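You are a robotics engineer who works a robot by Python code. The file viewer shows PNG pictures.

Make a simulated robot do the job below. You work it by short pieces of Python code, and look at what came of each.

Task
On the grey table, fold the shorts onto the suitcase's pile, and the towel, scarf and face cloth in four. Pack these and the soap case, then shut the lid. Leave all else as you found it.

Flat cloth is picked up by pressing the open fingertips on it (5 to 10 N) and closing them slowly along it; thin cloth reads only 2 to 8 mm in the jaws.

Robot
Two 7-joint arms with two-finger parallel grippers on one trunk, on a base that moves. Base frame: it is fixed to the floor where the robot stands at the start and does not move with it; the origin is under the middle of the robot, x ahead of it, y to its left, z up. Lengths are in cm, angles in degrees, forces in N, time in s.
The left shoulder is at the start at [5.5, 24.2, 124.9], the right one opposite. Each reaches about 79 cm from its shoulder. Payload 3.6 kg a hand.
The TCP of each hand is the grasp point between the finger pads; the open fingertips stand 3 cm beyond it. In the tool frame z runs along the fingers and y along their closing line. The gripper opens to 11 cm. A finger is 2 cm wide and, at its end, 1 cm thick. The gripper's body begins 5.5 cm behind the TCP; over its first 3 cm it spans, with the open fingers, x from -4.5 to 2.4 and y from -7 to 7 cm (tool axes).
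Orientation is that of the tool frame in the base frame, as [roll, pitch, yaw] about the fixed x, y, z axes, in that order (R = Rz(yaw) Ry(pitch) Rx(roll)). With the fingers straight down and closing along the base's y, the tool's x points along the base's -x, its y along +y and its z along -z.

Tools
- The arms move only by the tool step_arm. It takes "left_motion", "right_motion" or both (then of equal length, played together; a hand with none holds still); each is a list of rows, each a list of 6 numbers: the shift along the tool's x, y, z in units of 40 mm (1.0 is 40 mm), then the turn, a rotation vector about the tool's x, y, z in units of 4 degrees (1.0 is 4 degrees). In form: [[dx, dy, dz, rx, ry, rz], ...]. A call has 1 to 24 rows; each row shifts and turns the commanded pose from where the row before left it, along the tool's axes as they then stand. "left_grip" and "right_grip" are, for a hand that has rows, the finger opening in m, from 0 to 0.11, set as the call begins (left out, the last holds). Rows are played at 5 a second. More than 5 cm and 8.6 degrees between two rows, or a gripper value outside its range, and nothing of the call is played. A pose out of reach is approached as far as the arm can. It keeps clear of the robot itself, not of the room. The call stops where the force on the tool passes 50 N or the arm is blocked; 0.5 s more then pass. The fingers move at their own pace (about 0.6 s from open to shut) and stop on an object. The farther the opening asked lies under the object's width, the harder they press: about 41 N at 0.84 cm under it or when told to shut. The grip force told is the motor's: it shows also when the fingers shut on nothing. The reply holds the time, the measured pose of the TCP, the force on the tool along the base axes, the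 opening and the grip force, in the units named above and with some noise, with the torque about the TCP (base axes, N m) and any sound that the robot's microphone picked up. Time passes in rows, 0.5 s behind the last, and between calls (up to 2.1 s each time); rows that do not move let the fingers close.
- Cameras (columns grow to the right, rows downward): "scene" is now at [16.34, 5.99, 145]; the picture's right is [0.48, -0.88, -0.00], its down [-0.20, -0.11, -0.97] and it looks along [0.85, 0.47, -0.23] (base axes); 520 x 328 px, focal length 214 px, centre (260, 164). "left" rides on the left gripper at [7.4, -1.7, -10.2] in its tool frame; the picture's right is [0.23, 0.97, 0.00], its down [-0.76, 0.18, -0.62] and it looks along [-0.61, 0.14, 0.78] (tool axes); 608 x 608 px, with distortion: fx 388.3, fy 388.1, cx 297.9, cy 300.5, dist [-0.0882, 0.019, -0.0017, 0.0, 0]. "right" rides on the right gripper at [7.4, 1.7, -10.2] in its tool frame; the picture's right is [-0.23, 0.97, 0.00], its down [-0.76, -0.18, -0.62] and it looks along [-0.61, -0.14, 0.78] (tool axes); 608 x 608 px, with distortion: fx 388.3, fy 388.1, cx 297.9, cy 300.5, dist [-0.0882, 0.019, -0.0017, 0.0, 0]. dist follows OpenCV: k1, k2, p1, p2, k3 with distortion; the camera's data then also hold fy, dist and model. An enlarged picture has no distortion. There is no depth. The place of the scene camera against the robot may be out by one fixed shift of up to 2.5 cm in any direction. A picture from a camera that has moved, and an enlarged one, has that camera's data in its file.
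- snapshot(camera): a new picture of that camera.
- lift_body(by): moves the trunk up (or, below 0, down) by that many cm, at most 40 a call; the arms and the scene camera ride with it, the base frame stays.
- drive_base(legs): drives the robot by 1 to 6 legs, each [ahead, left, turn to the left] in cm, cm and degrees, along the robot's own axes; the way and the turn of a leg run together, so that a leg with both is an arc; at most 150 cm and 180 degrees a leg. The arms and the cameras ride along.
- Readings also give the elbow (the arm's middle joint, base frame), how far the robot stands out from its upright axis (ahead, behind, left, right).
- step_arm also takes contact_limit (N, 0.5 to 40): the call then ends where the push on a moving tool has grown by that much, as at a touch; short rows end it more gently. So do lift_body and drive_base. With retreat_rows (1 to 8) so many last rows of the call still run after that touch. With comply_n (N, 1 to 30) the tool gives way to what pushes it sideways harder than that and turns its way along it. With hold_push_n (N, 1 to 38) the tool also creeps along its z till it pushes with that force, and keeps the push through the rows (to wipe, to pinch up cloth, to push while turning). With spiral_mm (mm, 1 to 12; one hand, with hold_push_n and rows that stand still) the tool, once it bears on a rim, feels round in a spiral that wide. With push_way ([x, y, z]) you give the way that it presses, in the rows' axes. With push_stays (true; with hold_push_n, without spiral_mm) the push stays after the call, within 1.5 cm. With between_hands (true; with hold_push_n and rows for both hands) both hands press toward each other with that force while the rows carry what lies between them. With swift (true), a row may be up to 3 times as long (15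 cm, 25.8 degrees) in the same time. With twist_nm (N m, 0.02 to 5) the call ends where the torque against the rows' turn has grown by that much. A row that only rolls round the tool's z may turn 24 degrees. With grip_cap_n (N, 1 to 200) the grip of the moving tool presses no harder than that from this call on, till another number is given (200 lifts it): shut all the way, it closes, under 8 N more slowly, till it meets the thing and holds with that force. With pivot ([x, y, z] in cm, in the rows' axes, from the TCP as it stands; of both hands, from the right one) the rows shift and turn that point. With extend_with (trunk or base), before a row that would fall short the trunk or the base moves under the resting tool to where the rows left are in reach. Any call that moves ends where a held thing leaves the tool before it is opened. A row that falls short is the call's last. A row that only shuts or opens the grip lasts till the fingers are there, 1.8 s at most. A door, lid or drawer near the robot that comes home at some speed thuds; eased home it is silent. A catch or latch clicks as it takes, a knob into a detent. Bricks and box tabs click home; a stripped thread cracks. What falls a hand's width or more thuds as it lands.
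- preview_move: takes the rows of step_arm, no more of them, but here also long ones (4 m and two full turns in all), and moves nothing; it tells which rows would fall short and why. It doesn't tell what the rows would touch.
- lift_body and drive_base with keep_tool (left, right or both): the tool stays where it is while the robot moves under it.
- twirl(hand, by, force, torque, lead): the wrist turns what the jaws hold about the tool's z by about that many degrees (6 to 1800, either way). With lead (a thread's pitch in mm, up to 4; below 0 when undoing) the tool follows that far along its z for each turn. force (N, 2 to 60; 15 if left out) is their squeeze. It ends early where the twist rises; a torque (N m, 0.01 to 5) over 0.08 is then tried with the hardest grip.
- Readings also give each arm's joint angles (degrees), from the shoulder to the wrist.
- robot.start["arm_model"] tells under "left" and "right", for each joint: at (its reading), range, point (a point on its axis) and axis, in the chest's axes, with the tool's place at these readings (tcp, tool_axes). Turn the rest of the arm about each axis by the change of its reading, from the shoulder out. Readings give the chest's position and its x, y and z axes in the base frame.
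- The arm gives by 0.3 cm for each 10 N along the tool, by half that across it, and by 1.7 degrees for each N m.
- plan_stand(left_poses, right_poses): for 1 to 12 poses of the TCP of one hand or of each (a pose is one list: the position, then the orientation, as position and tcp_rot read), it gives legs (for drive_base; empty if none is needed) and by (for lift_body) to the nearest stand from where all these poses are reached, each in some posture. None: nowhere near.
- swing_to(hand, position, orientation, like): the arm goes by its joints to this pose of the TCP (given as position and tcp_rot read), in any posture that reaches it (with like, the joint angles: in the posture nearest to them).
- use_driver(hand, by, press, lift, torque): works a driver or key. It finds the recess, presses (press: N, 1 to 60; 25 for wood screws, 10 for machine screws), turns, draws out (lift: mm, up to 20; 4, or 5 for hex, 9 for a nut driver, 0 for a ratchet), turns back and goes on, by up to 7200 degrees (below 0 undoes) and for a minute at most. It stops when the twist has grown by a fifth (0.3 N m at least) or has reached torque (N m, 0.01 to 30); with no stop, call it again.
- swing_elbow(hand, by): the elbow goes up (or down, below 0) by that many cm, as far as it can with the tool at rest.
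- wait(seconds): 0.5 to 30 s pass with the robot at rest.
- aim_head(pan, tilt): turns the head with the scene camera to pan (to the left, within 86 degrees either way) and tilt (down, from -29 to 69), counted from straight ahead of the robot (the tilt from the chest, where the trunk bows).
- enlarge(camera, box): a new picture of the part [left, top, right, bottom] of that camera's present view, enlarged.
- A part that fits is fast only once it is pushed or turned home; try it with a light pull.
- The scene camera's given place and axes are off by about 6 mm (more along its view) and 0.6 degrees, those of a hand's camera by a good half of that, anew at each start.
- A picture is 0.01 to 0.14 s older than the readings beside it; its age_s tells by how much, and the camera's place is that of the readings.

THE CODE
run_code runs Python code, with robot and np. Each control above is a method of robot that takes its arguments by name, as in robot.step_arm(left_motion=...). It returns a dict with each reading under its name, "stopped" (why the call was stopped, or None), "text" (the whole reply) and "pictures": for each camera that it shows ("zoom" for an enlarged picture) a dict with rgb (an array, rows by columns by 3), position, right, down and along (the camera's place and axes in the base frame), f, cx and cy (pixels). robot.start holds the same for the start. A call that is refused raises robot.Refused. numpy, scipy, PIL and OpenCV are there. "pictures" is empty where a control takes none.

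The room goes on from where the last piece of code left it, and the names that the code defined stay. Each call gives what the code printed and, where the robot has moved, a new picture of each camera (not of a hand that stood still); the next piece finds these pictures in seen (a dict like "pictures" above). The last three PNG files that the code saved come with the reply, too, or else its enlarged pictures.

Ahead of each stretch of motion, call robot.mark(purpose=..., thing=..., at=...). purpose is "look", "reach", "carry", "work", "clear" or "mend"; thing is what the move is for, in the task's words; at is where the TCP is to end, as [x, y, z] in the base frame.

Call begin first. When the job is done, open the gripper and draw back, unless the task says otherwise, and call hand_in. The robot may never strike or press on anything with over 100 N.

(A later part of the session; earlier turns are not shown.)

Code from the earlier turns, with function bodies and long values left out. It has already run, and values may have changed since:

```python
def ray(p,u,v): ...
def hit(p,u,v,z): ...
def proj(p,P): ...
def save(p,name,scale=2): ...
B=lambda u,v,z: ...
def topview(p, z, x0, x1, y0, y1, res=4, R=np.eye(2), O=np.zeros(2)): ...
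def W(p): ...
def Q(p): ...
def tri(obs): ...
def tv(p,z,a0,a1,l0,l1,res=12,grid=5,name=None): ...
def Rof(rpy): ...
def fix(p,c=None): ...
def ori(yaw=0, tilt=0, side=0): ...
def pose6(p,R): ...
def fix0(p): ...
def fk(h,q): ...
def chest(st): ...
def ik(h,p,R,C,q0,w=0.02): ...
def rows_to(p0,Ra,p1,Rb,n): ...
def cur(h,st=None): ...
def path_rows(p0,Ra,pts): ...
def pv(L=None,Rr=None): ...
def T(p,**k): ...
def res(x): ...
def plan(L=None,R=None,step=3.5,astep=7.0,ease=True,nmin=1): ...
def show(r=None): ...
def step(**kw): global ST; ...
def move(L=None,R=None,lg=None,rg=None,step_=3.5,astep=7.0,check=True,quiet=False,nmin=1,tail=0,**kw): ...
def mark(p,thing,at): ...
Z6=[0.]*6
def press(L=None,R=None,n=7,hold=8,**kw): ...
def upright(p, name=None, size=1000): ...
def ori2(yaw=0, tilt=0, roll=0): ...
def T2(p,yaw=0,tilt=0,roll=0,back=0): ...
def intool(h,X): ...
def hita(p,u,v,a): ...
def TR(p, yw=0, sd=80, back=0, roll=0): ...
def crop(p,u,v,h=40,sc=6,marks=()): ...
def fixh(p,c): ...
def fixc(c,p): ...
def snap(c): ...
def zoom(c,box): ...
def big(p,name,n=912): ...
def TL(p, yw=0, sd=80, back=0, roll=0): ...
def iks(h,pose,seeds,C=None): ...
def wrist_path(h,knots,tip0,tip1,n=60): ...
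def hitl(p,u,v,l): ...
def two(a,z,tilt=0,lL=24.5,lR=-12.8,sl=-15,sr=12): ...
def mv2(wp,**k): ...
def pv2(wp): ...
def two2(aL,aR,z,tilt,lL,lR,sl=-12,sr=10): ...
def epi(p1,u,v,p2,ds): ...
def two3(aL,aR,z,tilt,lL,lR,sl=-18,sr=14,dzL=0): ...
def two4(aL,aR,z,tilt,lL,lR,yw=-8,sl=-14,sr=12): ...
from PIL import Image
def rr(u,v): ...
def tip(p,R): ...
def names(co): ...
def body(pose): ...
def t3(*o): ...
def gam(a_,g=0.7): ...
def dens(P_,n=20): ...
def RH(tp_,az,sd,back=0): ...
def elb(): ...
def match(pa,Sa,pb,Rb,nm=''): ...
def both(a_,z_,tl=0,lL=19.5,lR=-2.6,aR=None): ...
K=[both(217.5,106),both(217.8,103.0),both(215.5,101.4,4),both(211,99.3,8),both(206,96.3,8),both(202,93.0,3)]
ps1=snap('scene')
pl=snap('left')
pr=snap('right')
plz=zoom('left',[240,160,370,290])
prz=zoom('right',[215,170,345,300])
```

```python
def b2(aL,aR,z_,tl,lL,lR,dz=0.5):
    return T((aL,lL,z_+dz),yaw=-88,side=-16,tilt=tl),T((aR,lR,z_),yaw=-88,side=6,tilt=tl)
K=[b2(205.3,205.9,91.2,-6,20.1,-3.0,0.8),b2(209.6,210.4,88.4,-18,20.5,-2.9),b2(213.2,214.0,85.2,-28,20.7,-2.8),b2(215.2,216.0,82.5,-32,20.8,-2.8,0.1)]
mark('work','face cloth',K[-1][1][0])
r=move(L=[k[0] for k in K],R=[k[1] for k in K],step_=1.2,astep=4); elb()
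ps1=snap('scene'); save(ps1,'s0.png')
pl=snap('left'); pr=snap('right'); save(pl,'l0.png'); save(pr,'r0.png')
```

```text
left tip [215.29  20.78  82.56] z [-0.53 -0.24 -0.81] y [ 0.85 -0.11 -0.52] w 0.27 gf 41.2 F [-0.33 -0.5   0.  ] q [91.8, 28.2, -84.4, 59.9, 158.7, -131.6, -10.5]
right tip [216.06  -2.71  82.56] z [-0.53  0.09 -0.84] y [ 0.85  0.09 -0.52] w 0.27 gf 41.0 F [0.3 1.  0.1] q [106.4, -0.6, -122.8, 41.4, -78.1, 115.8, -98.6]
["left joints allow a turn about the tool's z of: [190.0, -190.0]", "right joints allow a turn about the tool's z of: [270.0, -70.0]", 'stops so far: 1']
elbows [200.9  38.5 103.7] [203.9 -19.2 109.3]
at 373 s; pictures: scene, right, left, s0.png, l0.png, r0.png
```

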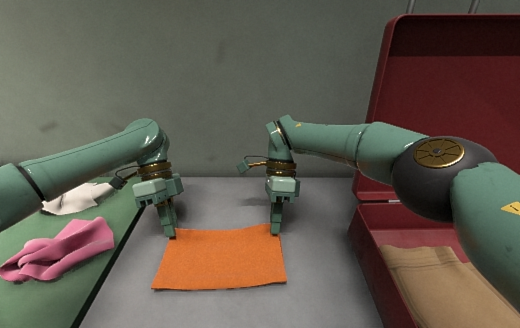

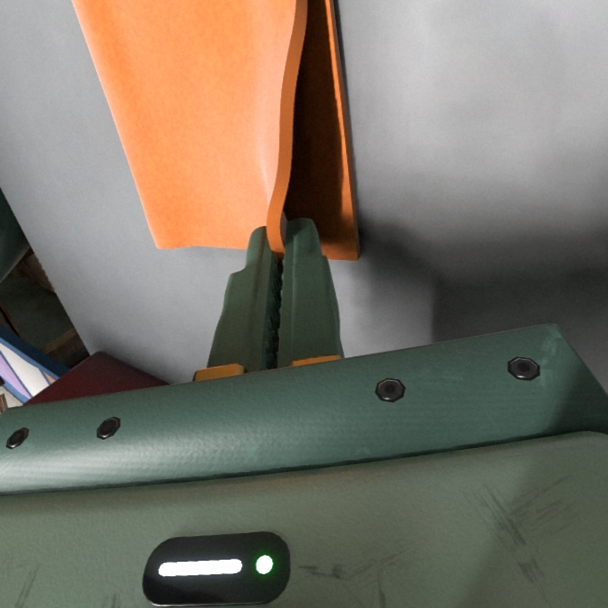

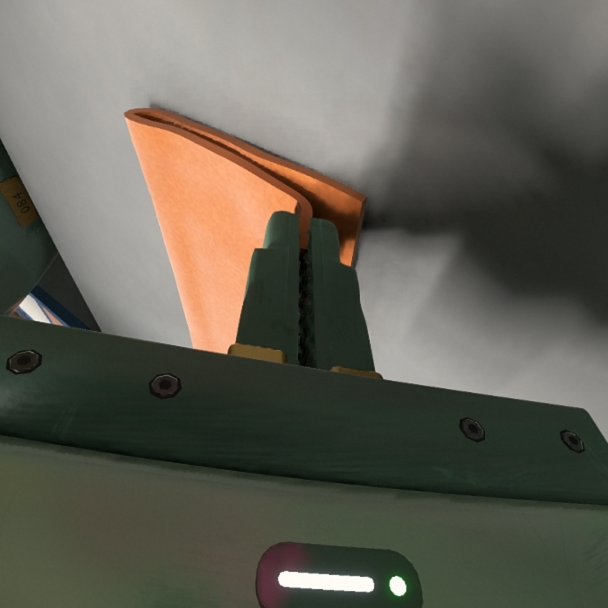

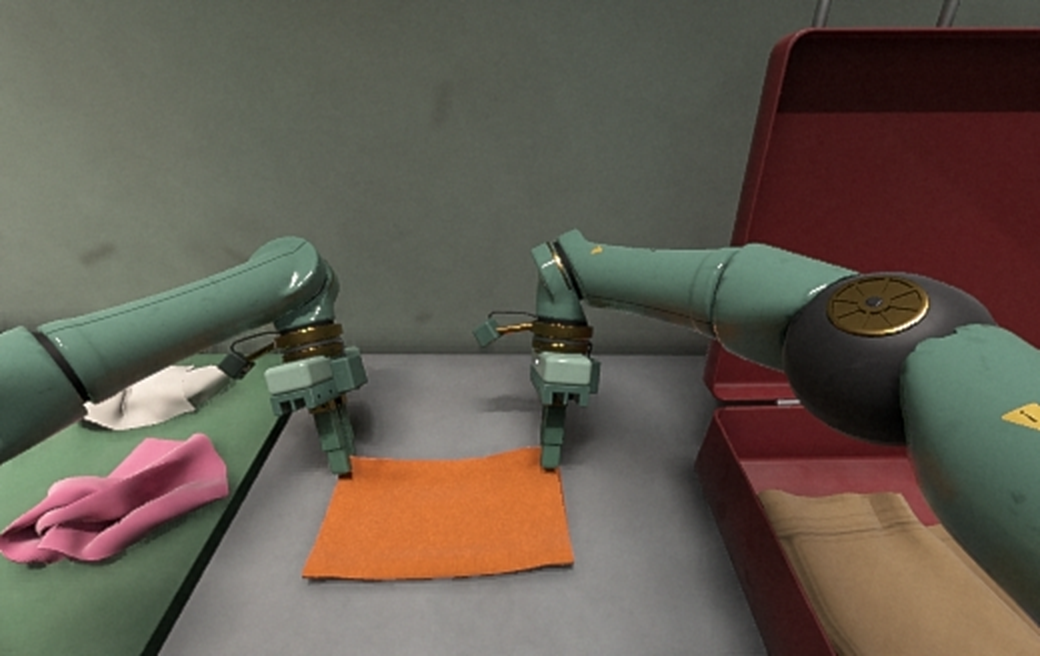

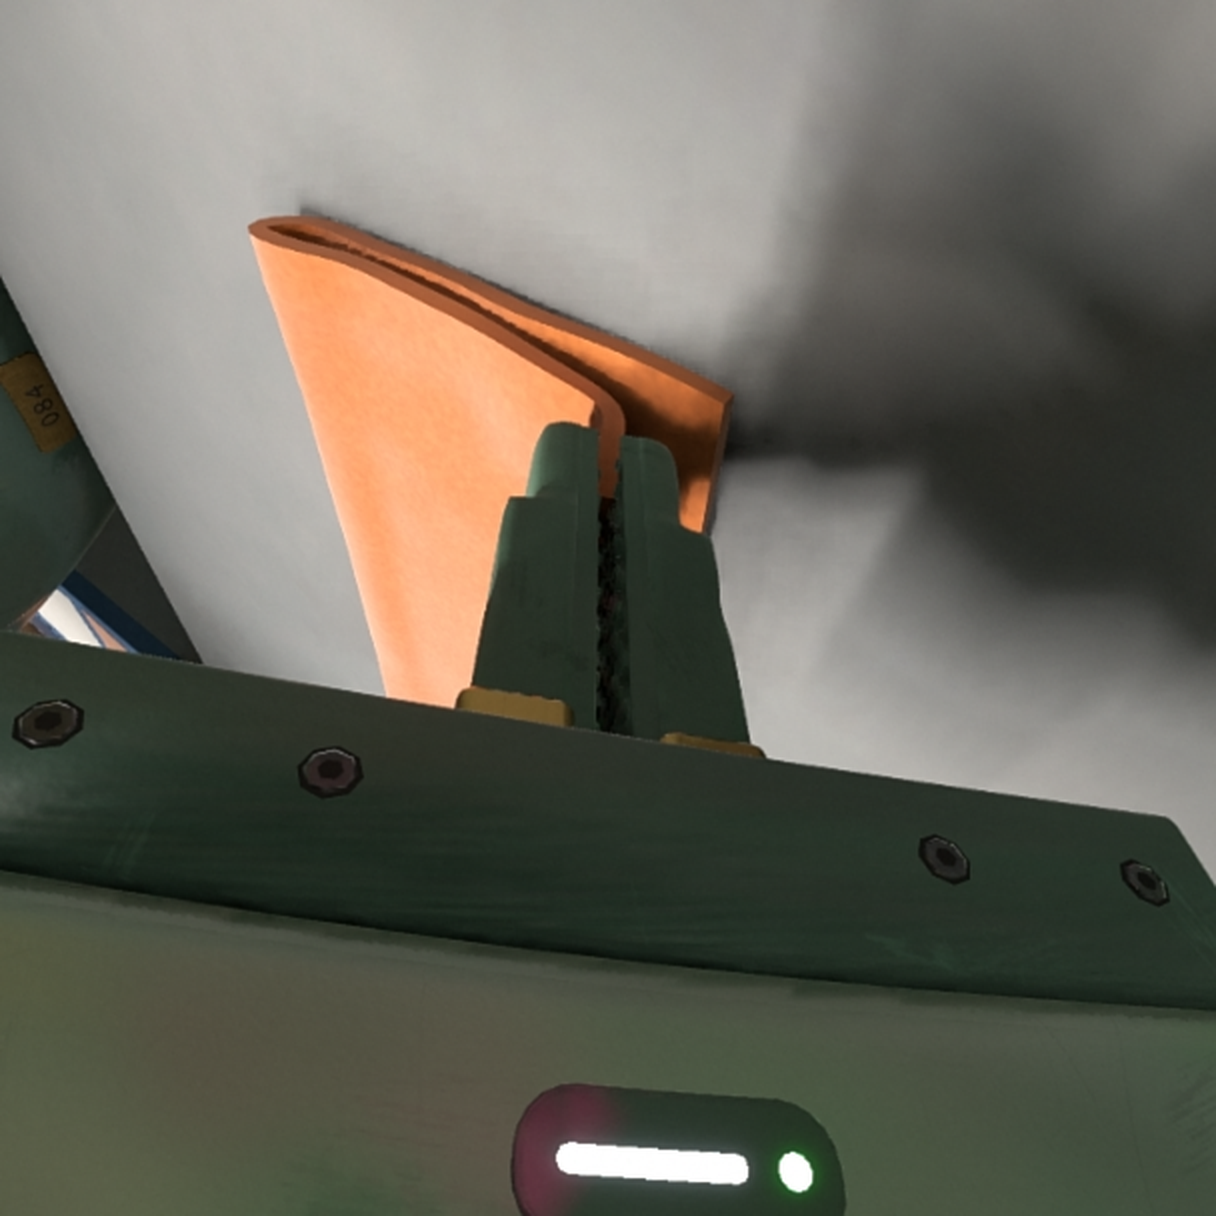

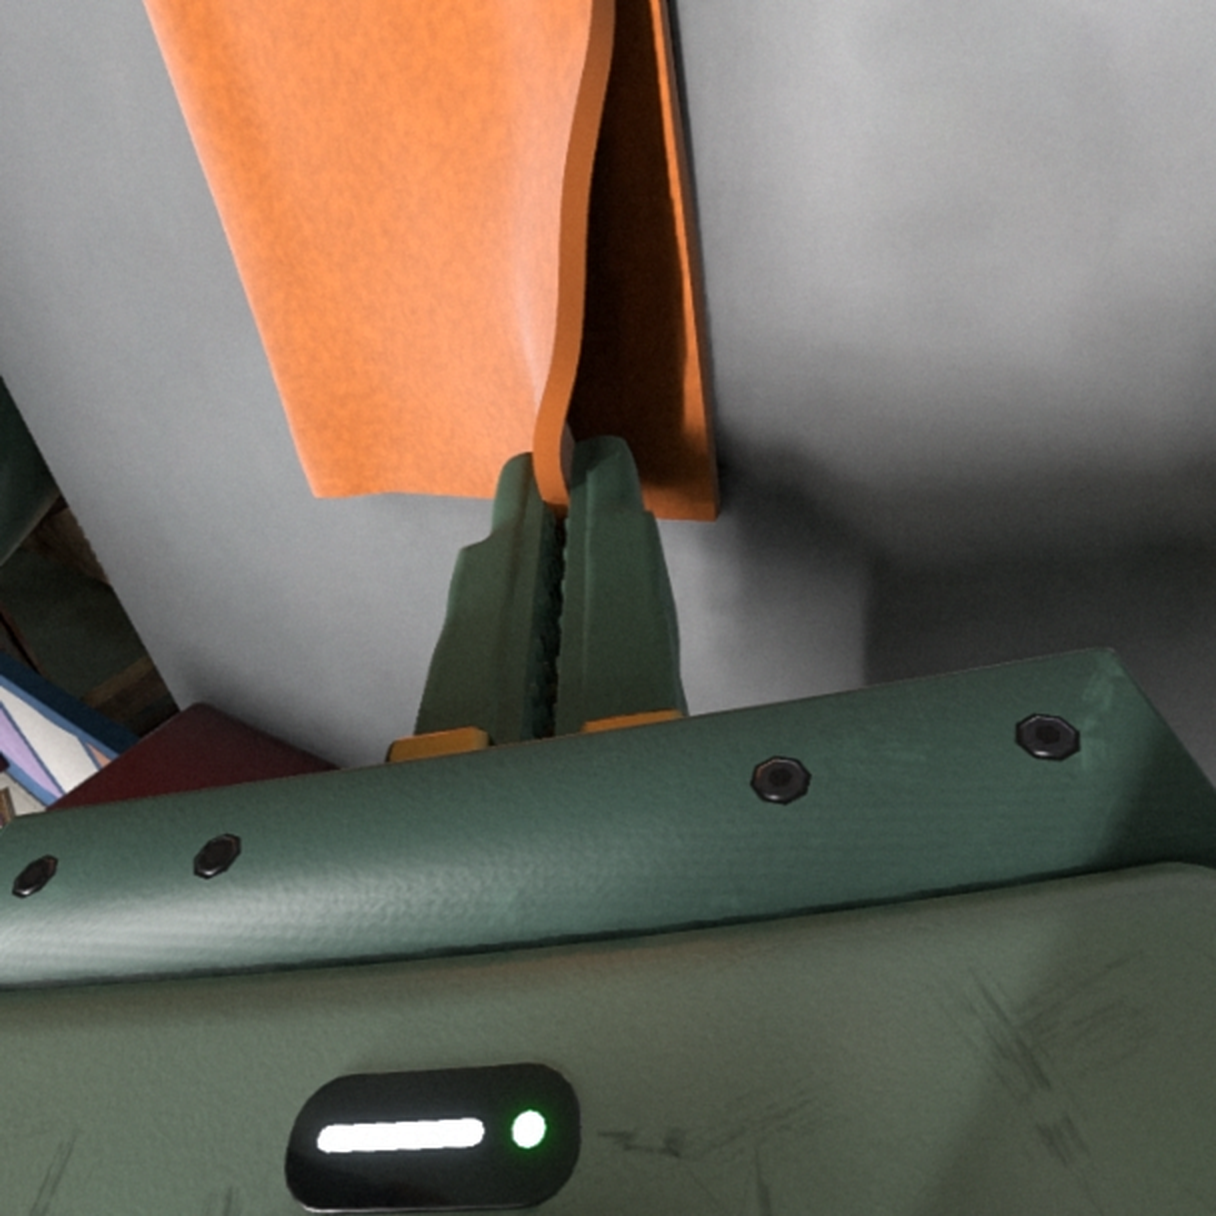

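```python
Lw=[T((215.5,20.9,82.7),yaw=-88,side=-16,tilt=-31),T((218.3,21.5,83.8),yaw=-88,side=-18,tilt=-24),T((219.5,23.5,88),yaw=-88,side=-25,tilt=-12)]
Rw=[T((216.2,-2.8,82.7),yaw=-88,side=6,tilt=-31),T((219.2,-2.8,83.8),yaw=-88,side=6,tilt=-20),T((219.5,-1,88),yaw=-92,side=4,tilt=-8)]
mark('clear','face cloth',Rw[-1][0])
r=move(L=Lw,R=Rw,lg=3.0,rg=3.0,step_=1.0,astep=4,quiet=True)
Lw=[T((219.5,26,93),yaw=-89,side=-40,tilt=-4),T((219,28,96),yaw=-90,side=-55)]
Rw=[T((215.5,4.5,92),yaw=-135),T((211.3,8.8,90),yaw=-177)]
mark('reach','face cloth',Rw[-1][0])
r=move(L=Lw,R=Rw,rg=6.5,astep=7); elb()
ps1=snap('scene'); save(ps1,'s0.png')
pr=snap('right'); tv(pr,80.7,200,224,-8,26,res=28,grid=2,name='t0.png'); tv(ps1,80.7,200,224,-8,26,res=28,grid=2,name='t1.png')
```

```text
left tip [218.97  28.03  96.  ] z [ 0.   -0.82 -0.57] y [1. 0. 0.] w 2.96 gf 0.2 F [-0.28 -0.42  0.  ] q [78.8, 56.1, -52.2, 78.1, 157.6, -102.4, -38.8]
right tip [211.29   8.76  90.04] z [-0.    0.01 -1.  ] y [ 0.05 -1.   -0.01] w 6.46 gf 0.1 F [0.47 0.53 0.4 ] q [127.8, -4.1, -115.5, 81.3, -83.4, 81.8, 48.3]
["left joints allow a turn about the tool's z of: [180.0, -220.0]", "right joints allow a turn about the tool's z of: [140.0, -220.0]", 'stops so far: 1']
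elbows [190.9  51.  102.9] [201.4 -17.1 120.9]
at 379 s; pictures: scene, right, left, s0.png, t0.png, t1.png
```

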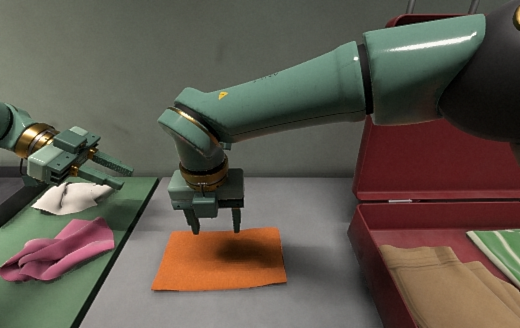

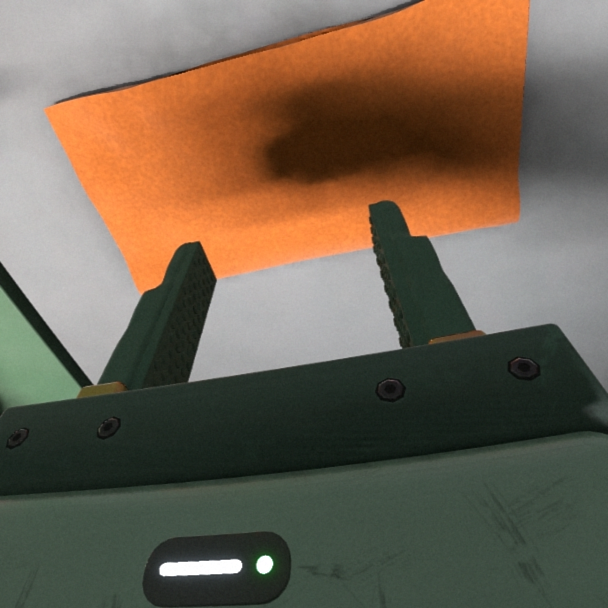

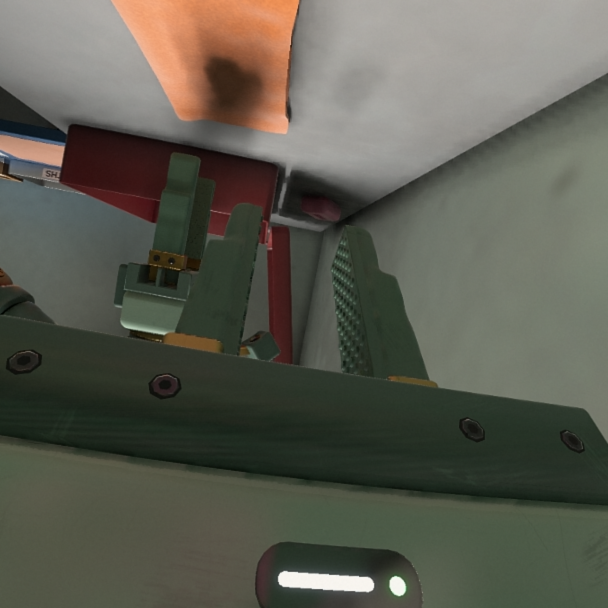

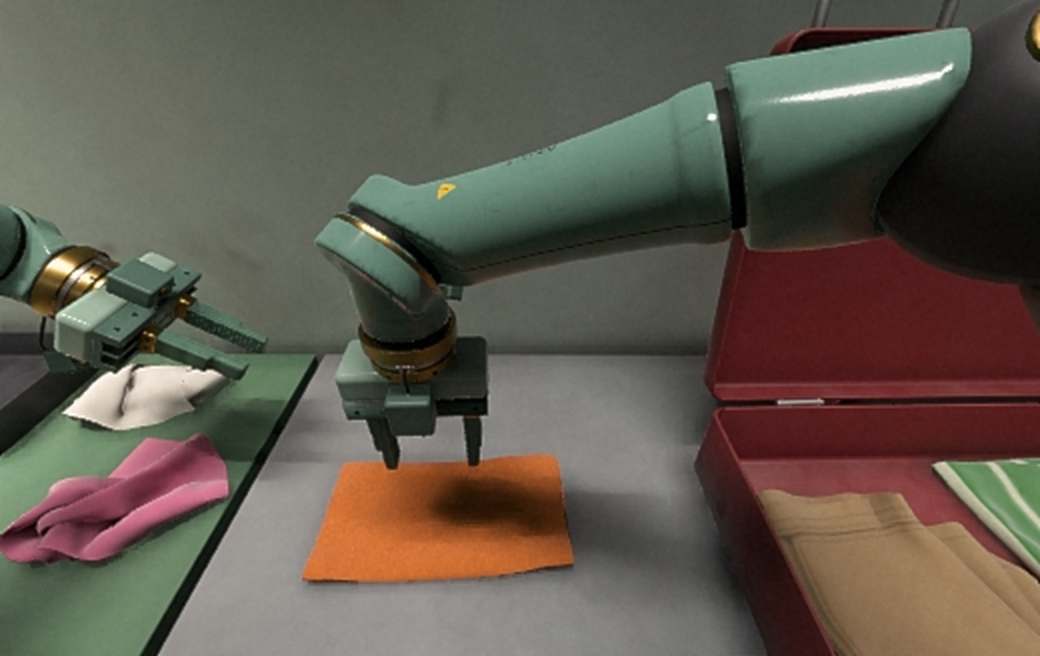

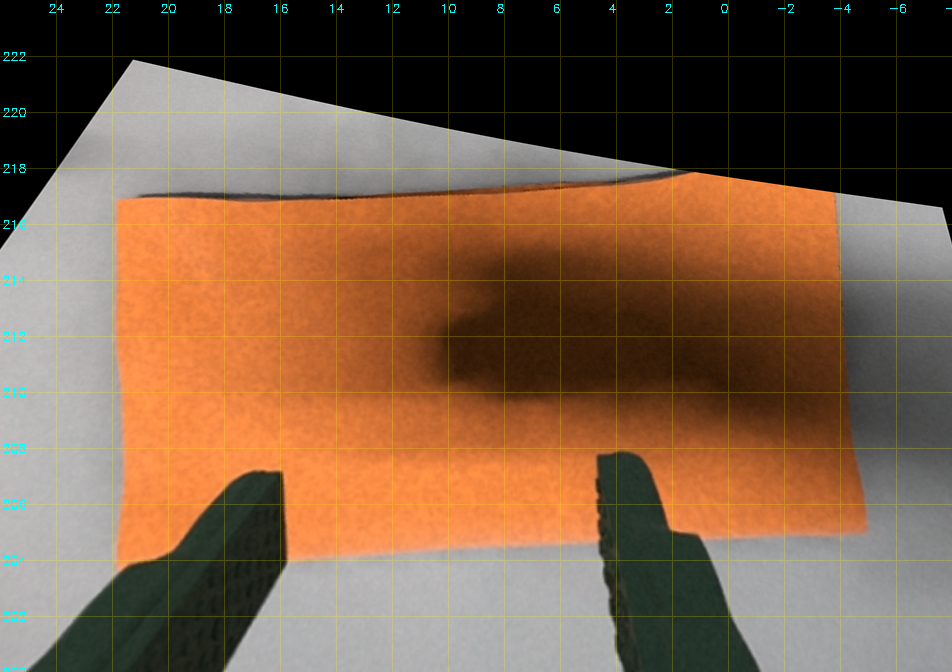

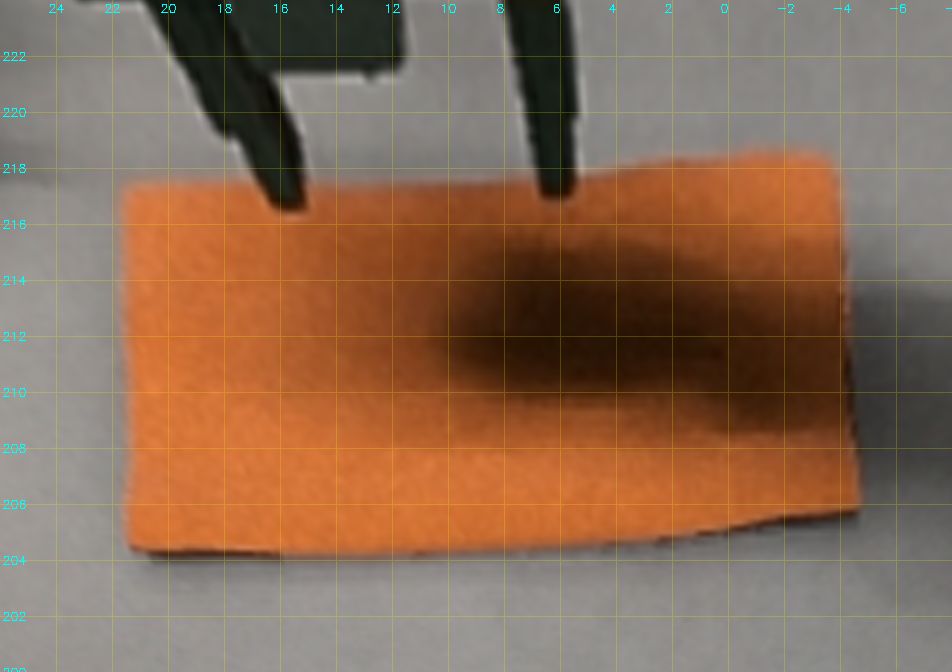

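```python
G_=T((210.8,8.75,81.6),yaw=-177)
mark('reach','face cloth',G_[0])
r=move(R=[G_],step_=1.8,quiet=True)
r=step(right_motion=[Z6]*7,hold_push_n=8); show()
mark('work','face cloth',cur('right')[0])
r=step(right_motion=[Z6]*8,right_grip=0.0,hold_push_n=8); show()
ps3=zoom('scene',[130,195,320,315]); Image.fromarray(gam(ps3['rgb'],0.85)).resize((1040,656),Image.LANCZOS).save('z1.png')
pr=snap('right'); save(pr,'r0.png')
```

```text
left tip [218.93  27.99  96.  ] z [ 0.   -0.82 -0.57] y [1. 0. 0.] w 2.96 gf 0.0 F [-0.06 -0.08  0.1 ] q [78.7, 56.0, -52.3, 78.0, 157.3, -102.4, -38.8]
right tip [210.85   8.74  80.79] z [-0. -0. -1.] y [ 0.05 -1.    0.  ] w 6.46 gf 0.0 F [-1.05 -0.14  7.3 ] q [118.4, -7.1, -121.7, 80.5, -87.2, 72.0, 54.3]
["right joints allow a turn about the tool's z of: [120.0, -220.0]", 'stops so far: 1']
left tip [218.92  28.02  96.01] z [ 0.   -0.82 -0.57] y [1. 0. 0.] w 2.96 gf 0.0 F [ 0.03 -0.14  0.  ] q [78.8, 56.0, -52.3, 78.1, 157.3, -102.4, -38.7]
right tip [210.85   8.79  80.85] z [ 0.  0. -1.] y [ 0.06 -1.   -0.  ] w 1.05 gf 31.4 F [-0.78  1.72  8.3 ] q [118.6, -6.9, -121.6, 80.9, -87.5, 71.6, 54.8]
["right joints allow a turn about the tool's z of: [120.0, -220.0]", 'stops so far: 1']
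at 386 s; pictures: scene, right, z1.png, r0.png
```

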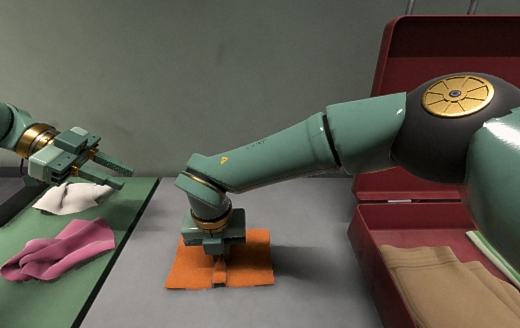

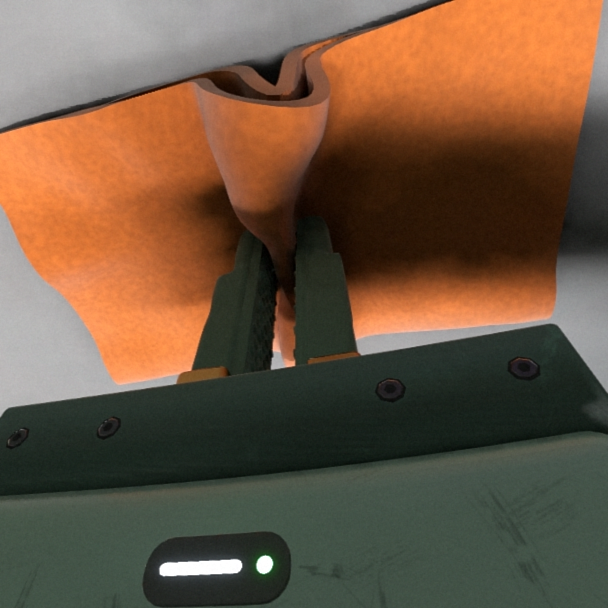

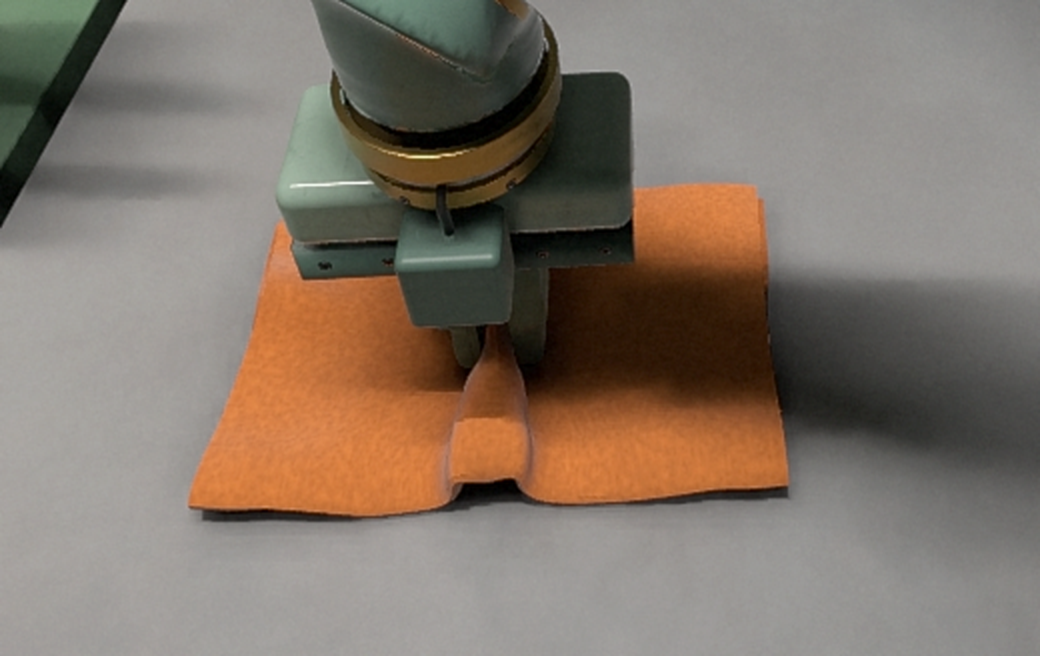

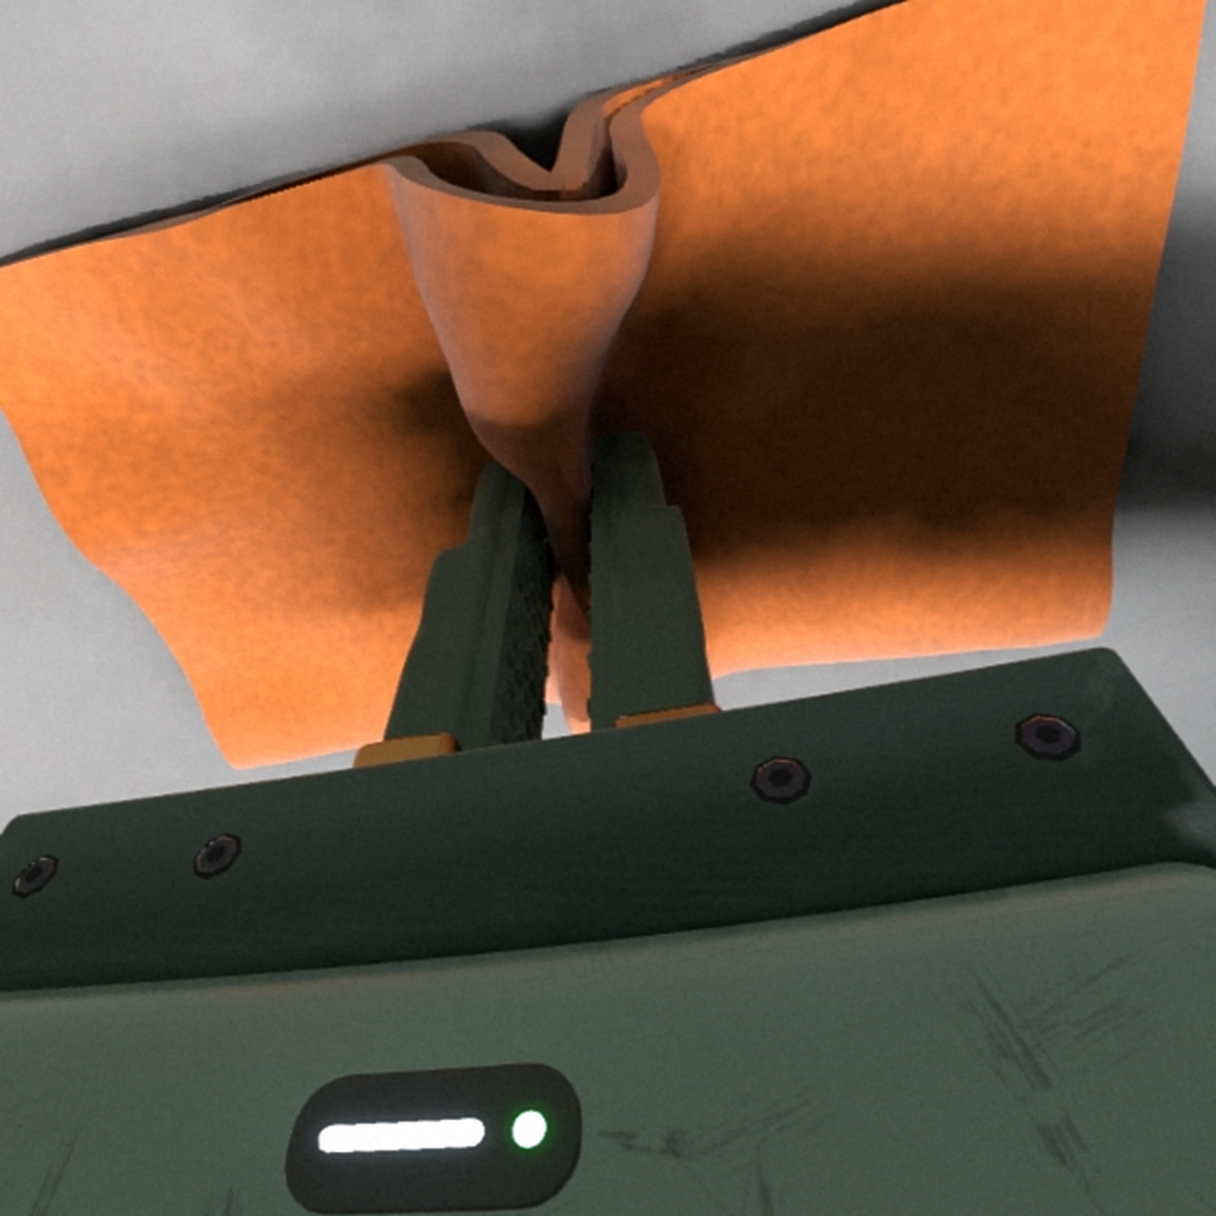

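```python
mark('carry','face cloth',(201,-50,104))
r=move(R=[T((210.8,8.8,88),yaw=-177),T((210,6,99),yaw=-180),T((207,-8,103.5),yaw=-198)],step_=2.0,quiet=True); elb()
ps3=zoom('scene',[200,60,440,220]); Image.fromarray(gam(ps3['rgb'],0.85)).resize((1040,656),Image.LANCZOS).save('z1.png')
pr=snap('right'); save(pr,'r0.png')
so5=zoom('left',[270,150,380,260]); Image.fromarray(gam(so5['rgb'],0.6)).resize((1216,1216),Image.LANCZOS).rotate(180).save('l1.png')
```

```text
elbows [190.9  50.9 103. ] [193.7 -33.3 129.7]
at 392 s; pictures: scene, right, z1.png, r0.png, l1.png
```

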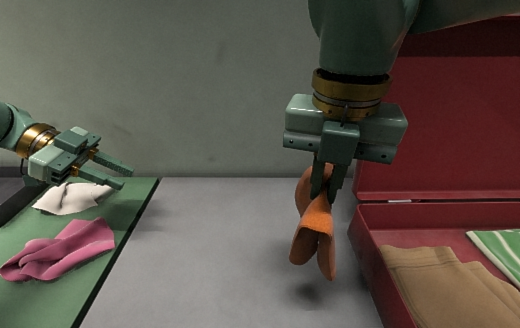

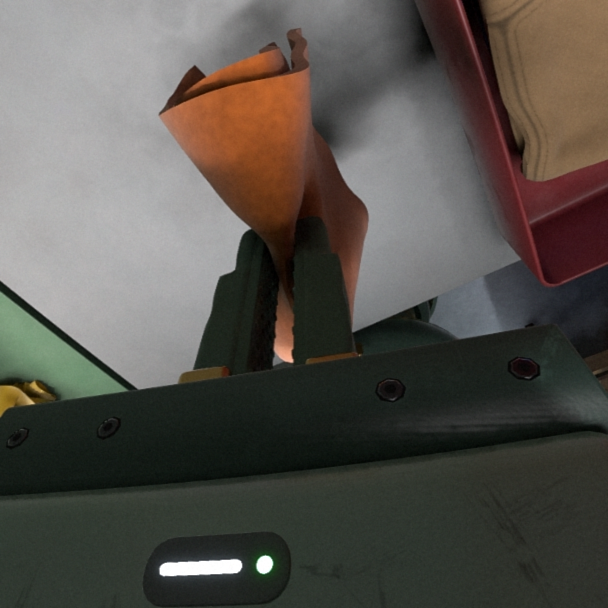

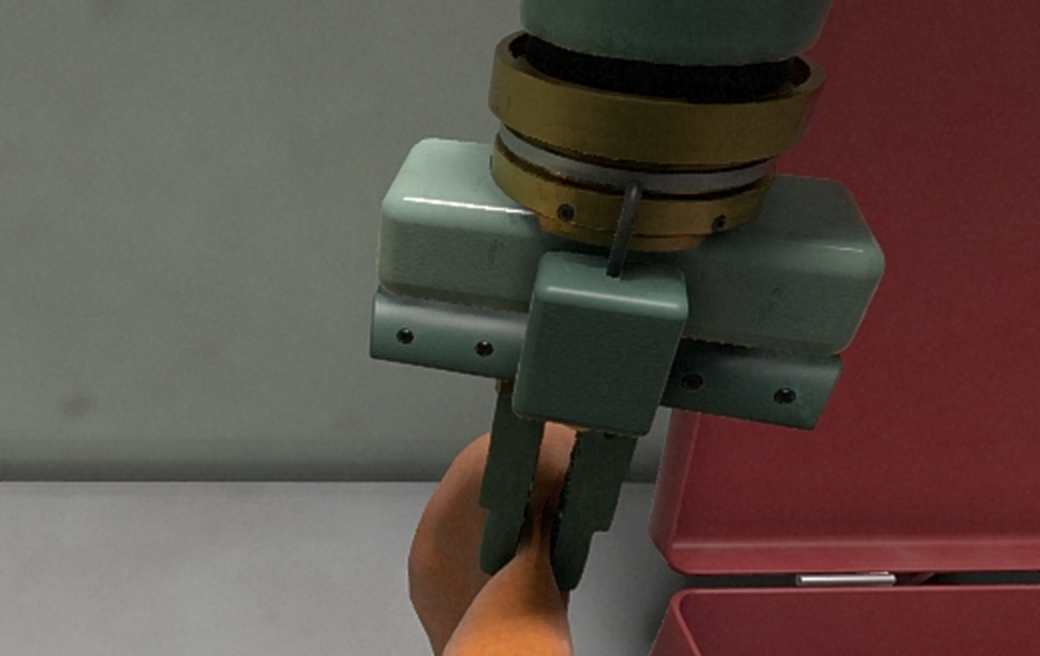

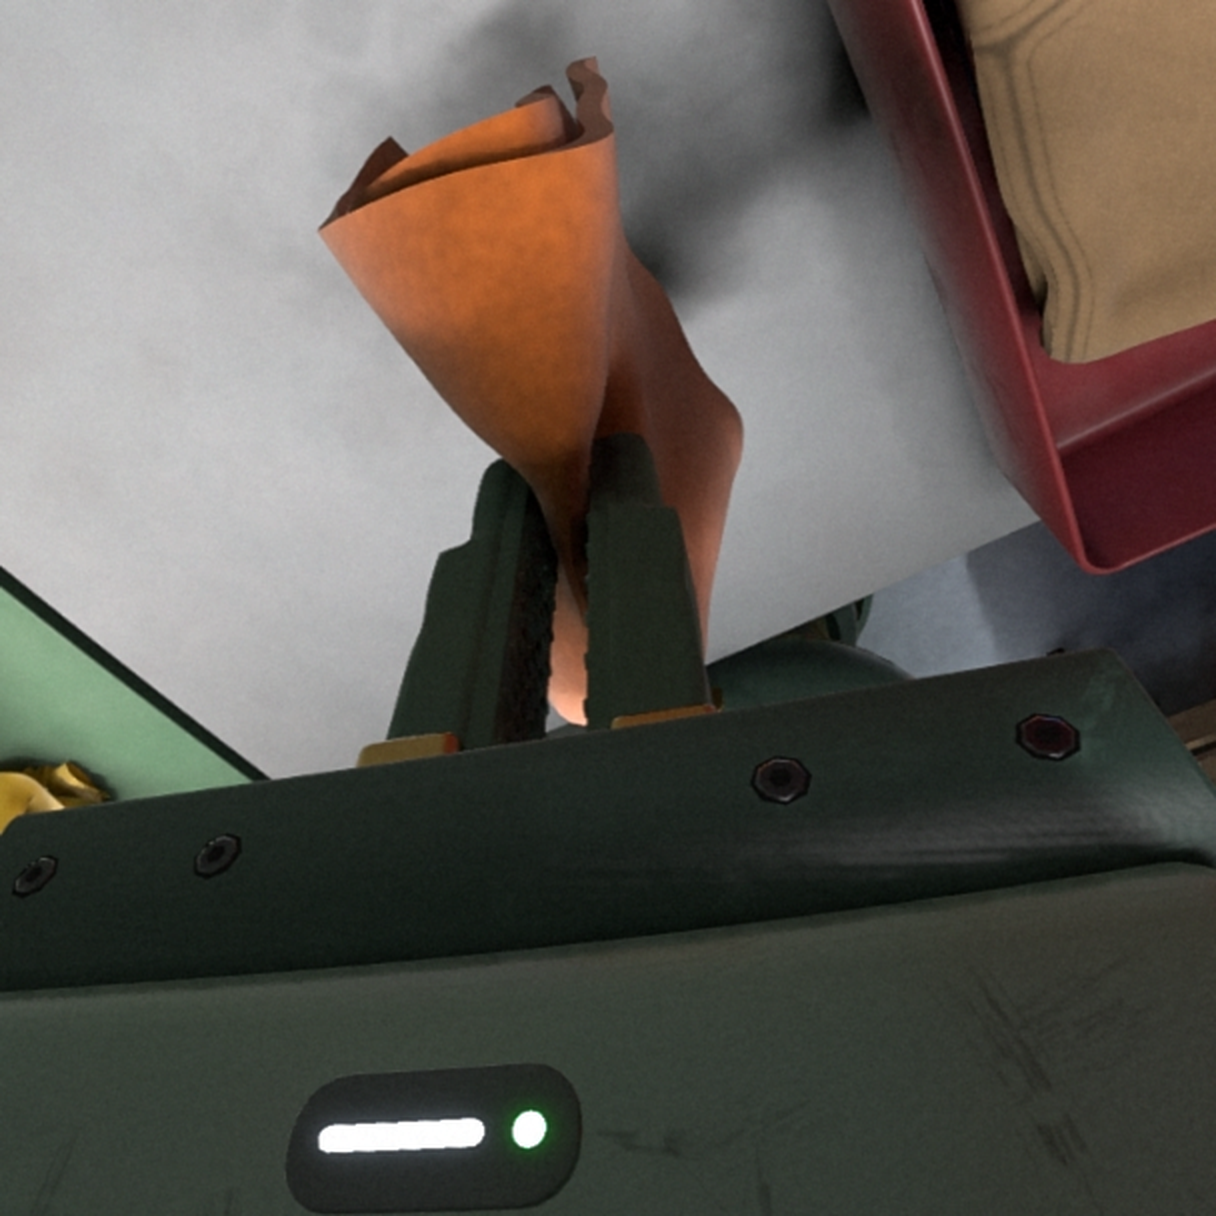

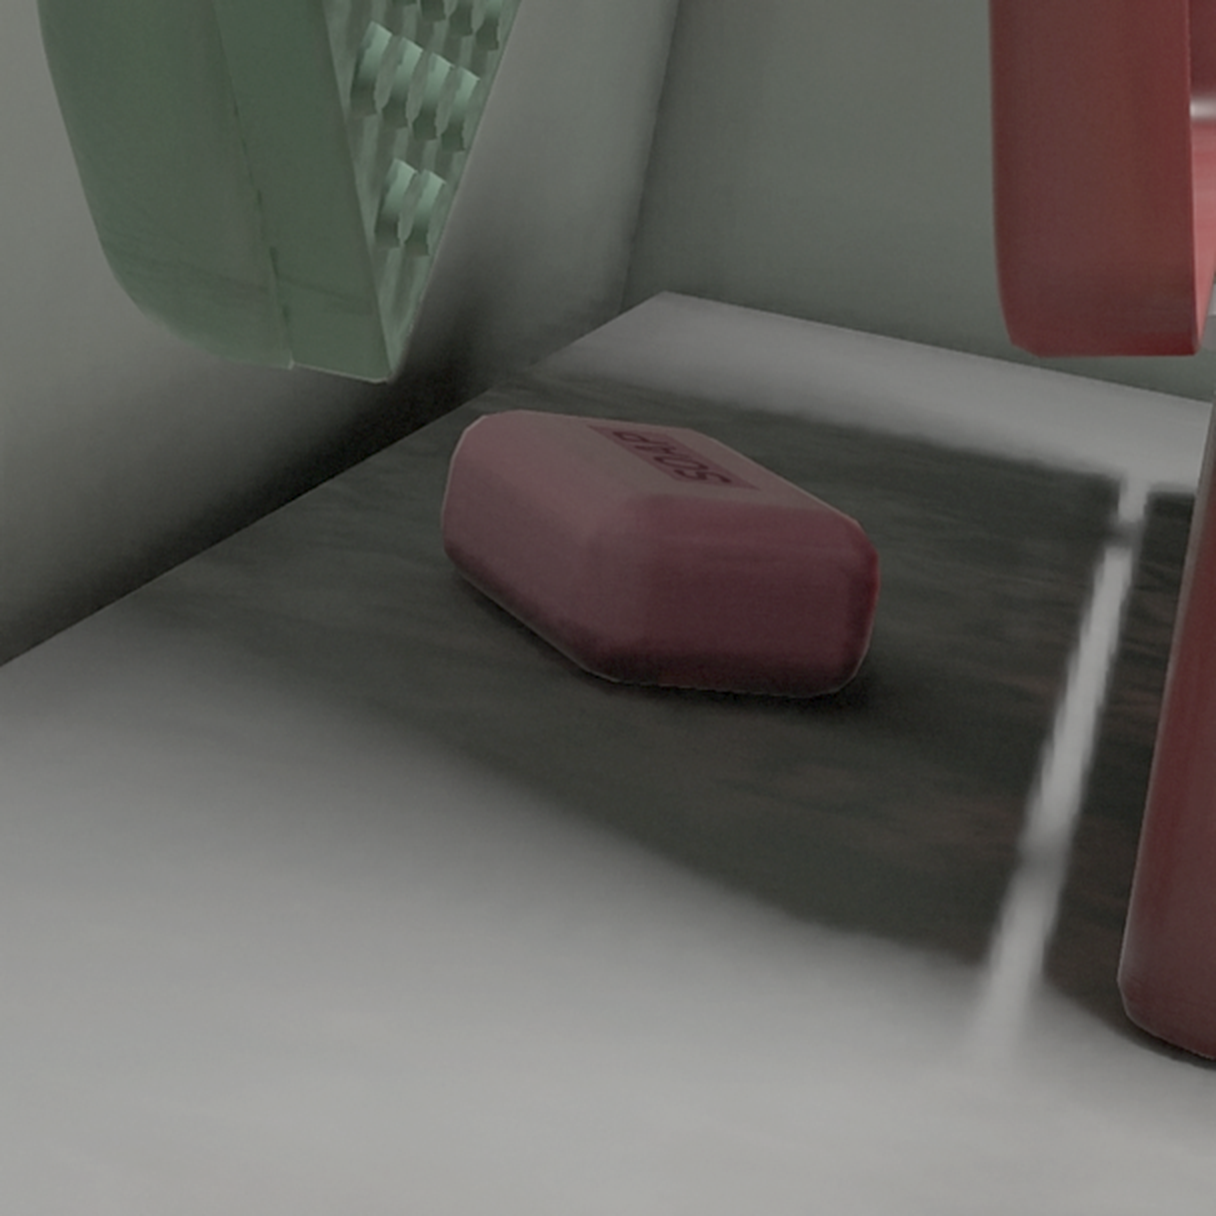

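```python
pl=snap('left'); plz=zoom('left',[150,130,330,330]); Image.fromarray(gam(plz['rgb'],0.8)).resize((912,912),Image.LANCZOS).save('l1.png')
r=robot.aim_head(pan=-40,tilt=42); ST=dict(r)
ps1=snap('scene'); save(ps1,'s0.png')
c_=proj(ps1,W(np.array([200,-50,82.])))
ps3=zoom('scene',[int(c_[0]-110),int(c_[1]-70),int(c_[0]+110),int(c_[1]+70)])
tv(ps3,81.0,184,220,-76,-36,res=24,grid=2,name='t0.png')
```

```text
at 394 s; pictures: scene, l1.png, s0.png, t0.png
```

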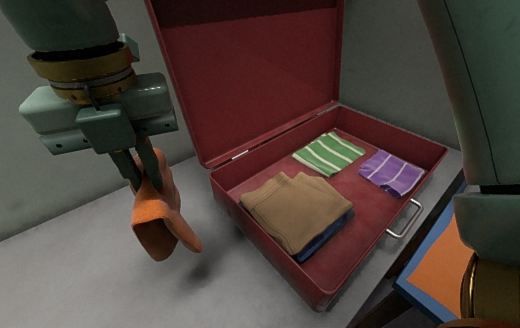

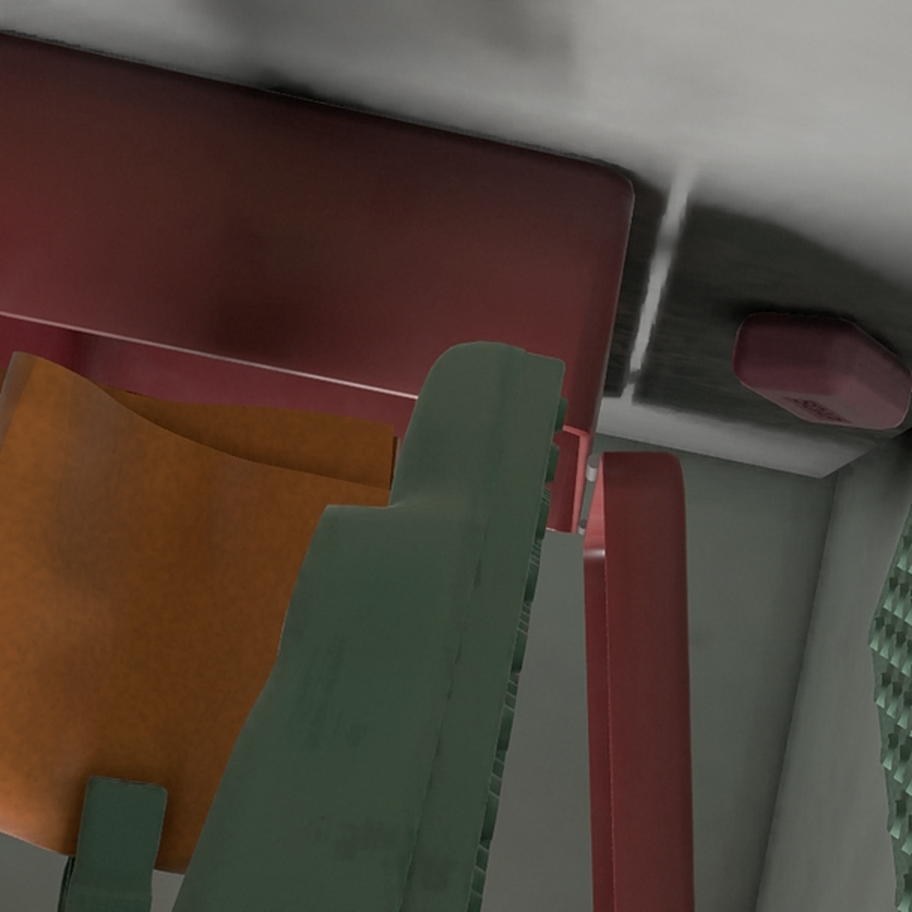

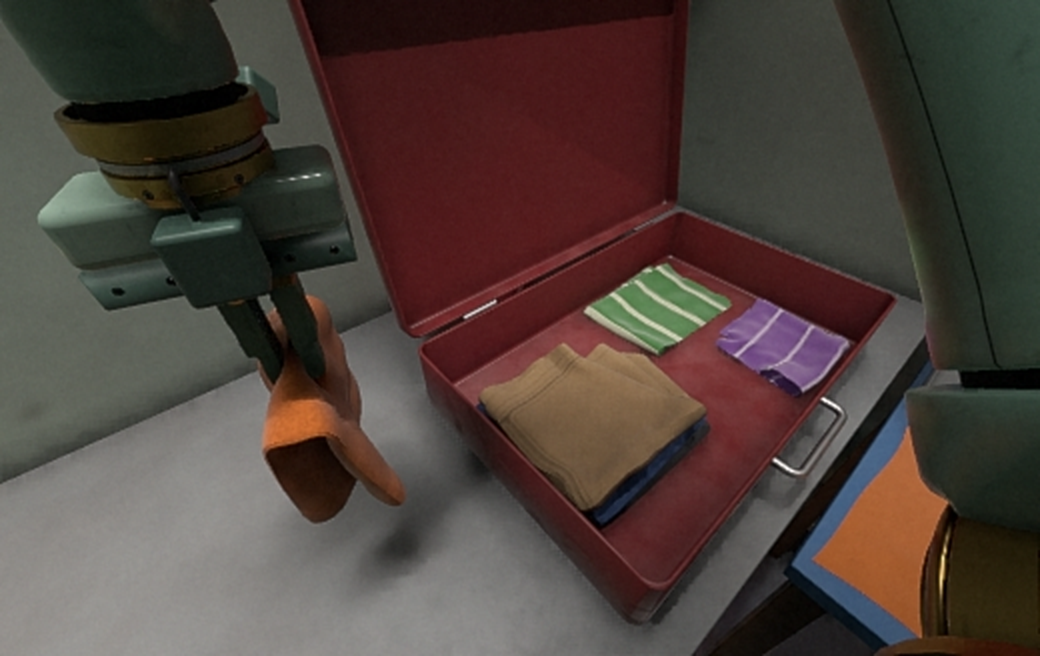

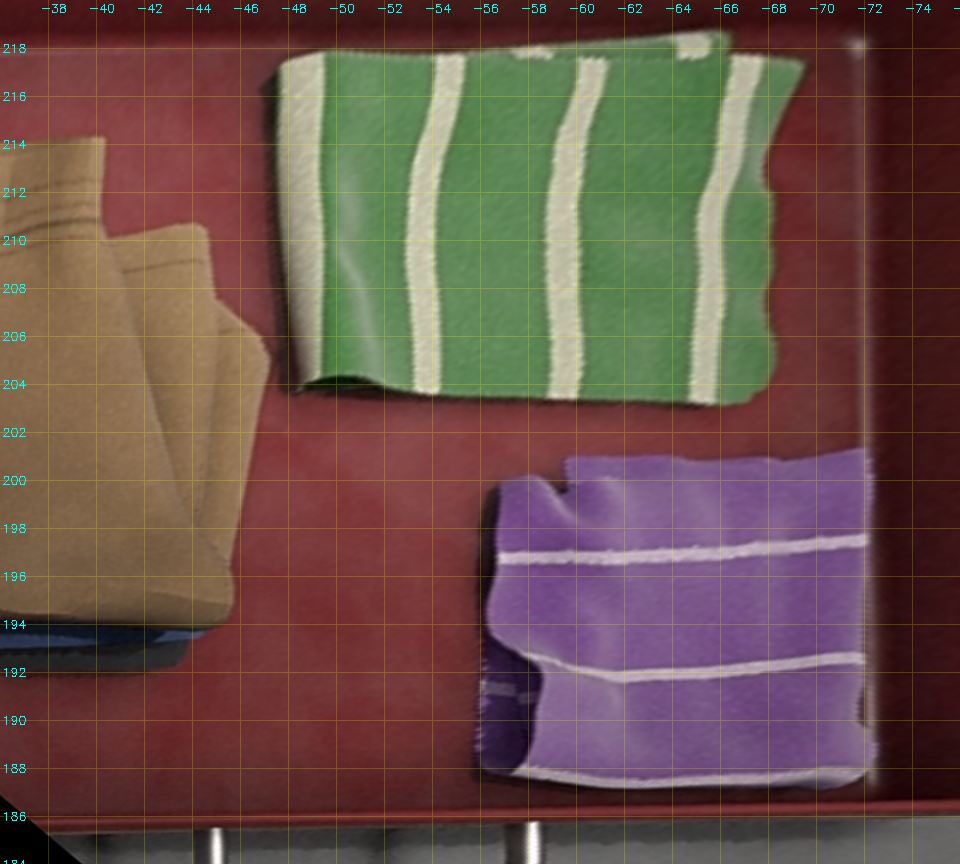

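```python
mark('carry','face cloth',(205.5,-49.5,99))
r=move(R=[T((205,-25,103.5),yaw=-225),T((205.5,-42,101),yaw=-258),T((205.8,-49.5,95.5),yaw=-270,side=-3)],step_=2.5,astep=6); elb()
r=robot.wait(seconds=0.5); ST=dict(r)
ps1=snap('scene')
c_=proj(ps1,W(np.array([203,-50,88.])))
ps3=zoom('scene',[int(c_[0]-70),int(c_[1]-45),int(c_[0]+70),int(c_[1]+45)]); Image.fromarray(gam(ps3['rgb'],0.85)).resize((1040,656),Image.LANCZOS).save('z1.png')
pr=snap('right'); save(pr,'r0.png')
```

```text
left tip [218.98  27.99  96.03] z [ 0.   -0.82 -0.57] y [1. 0. 0.] w 2.96 gf 0.0 F [-0.03 -0.22  0.1 ] q [78.7, 56.0, -52.3, 78.0, 157.3, -102.4, -38.8]
right tip [205.8  -49.56  95.45] z [-0.01 -0.05 -1.  ] y [-1.    0.    0.01] w 0.99 gf 27.8 F [0.25 0.92 0.1 ] q [144.5, 84.5, -119.7, 99.6, -132.0, 126.4, 59.4]
["right joints allow a turn about the tool's z of: [110.0, -230.0]", 'stops so far: 1']
elbows [190.9  50.9 103. ] [177.8 -52.8 112.1]
at 399 s; pictures: scene, right, z1.png, r0.png
```

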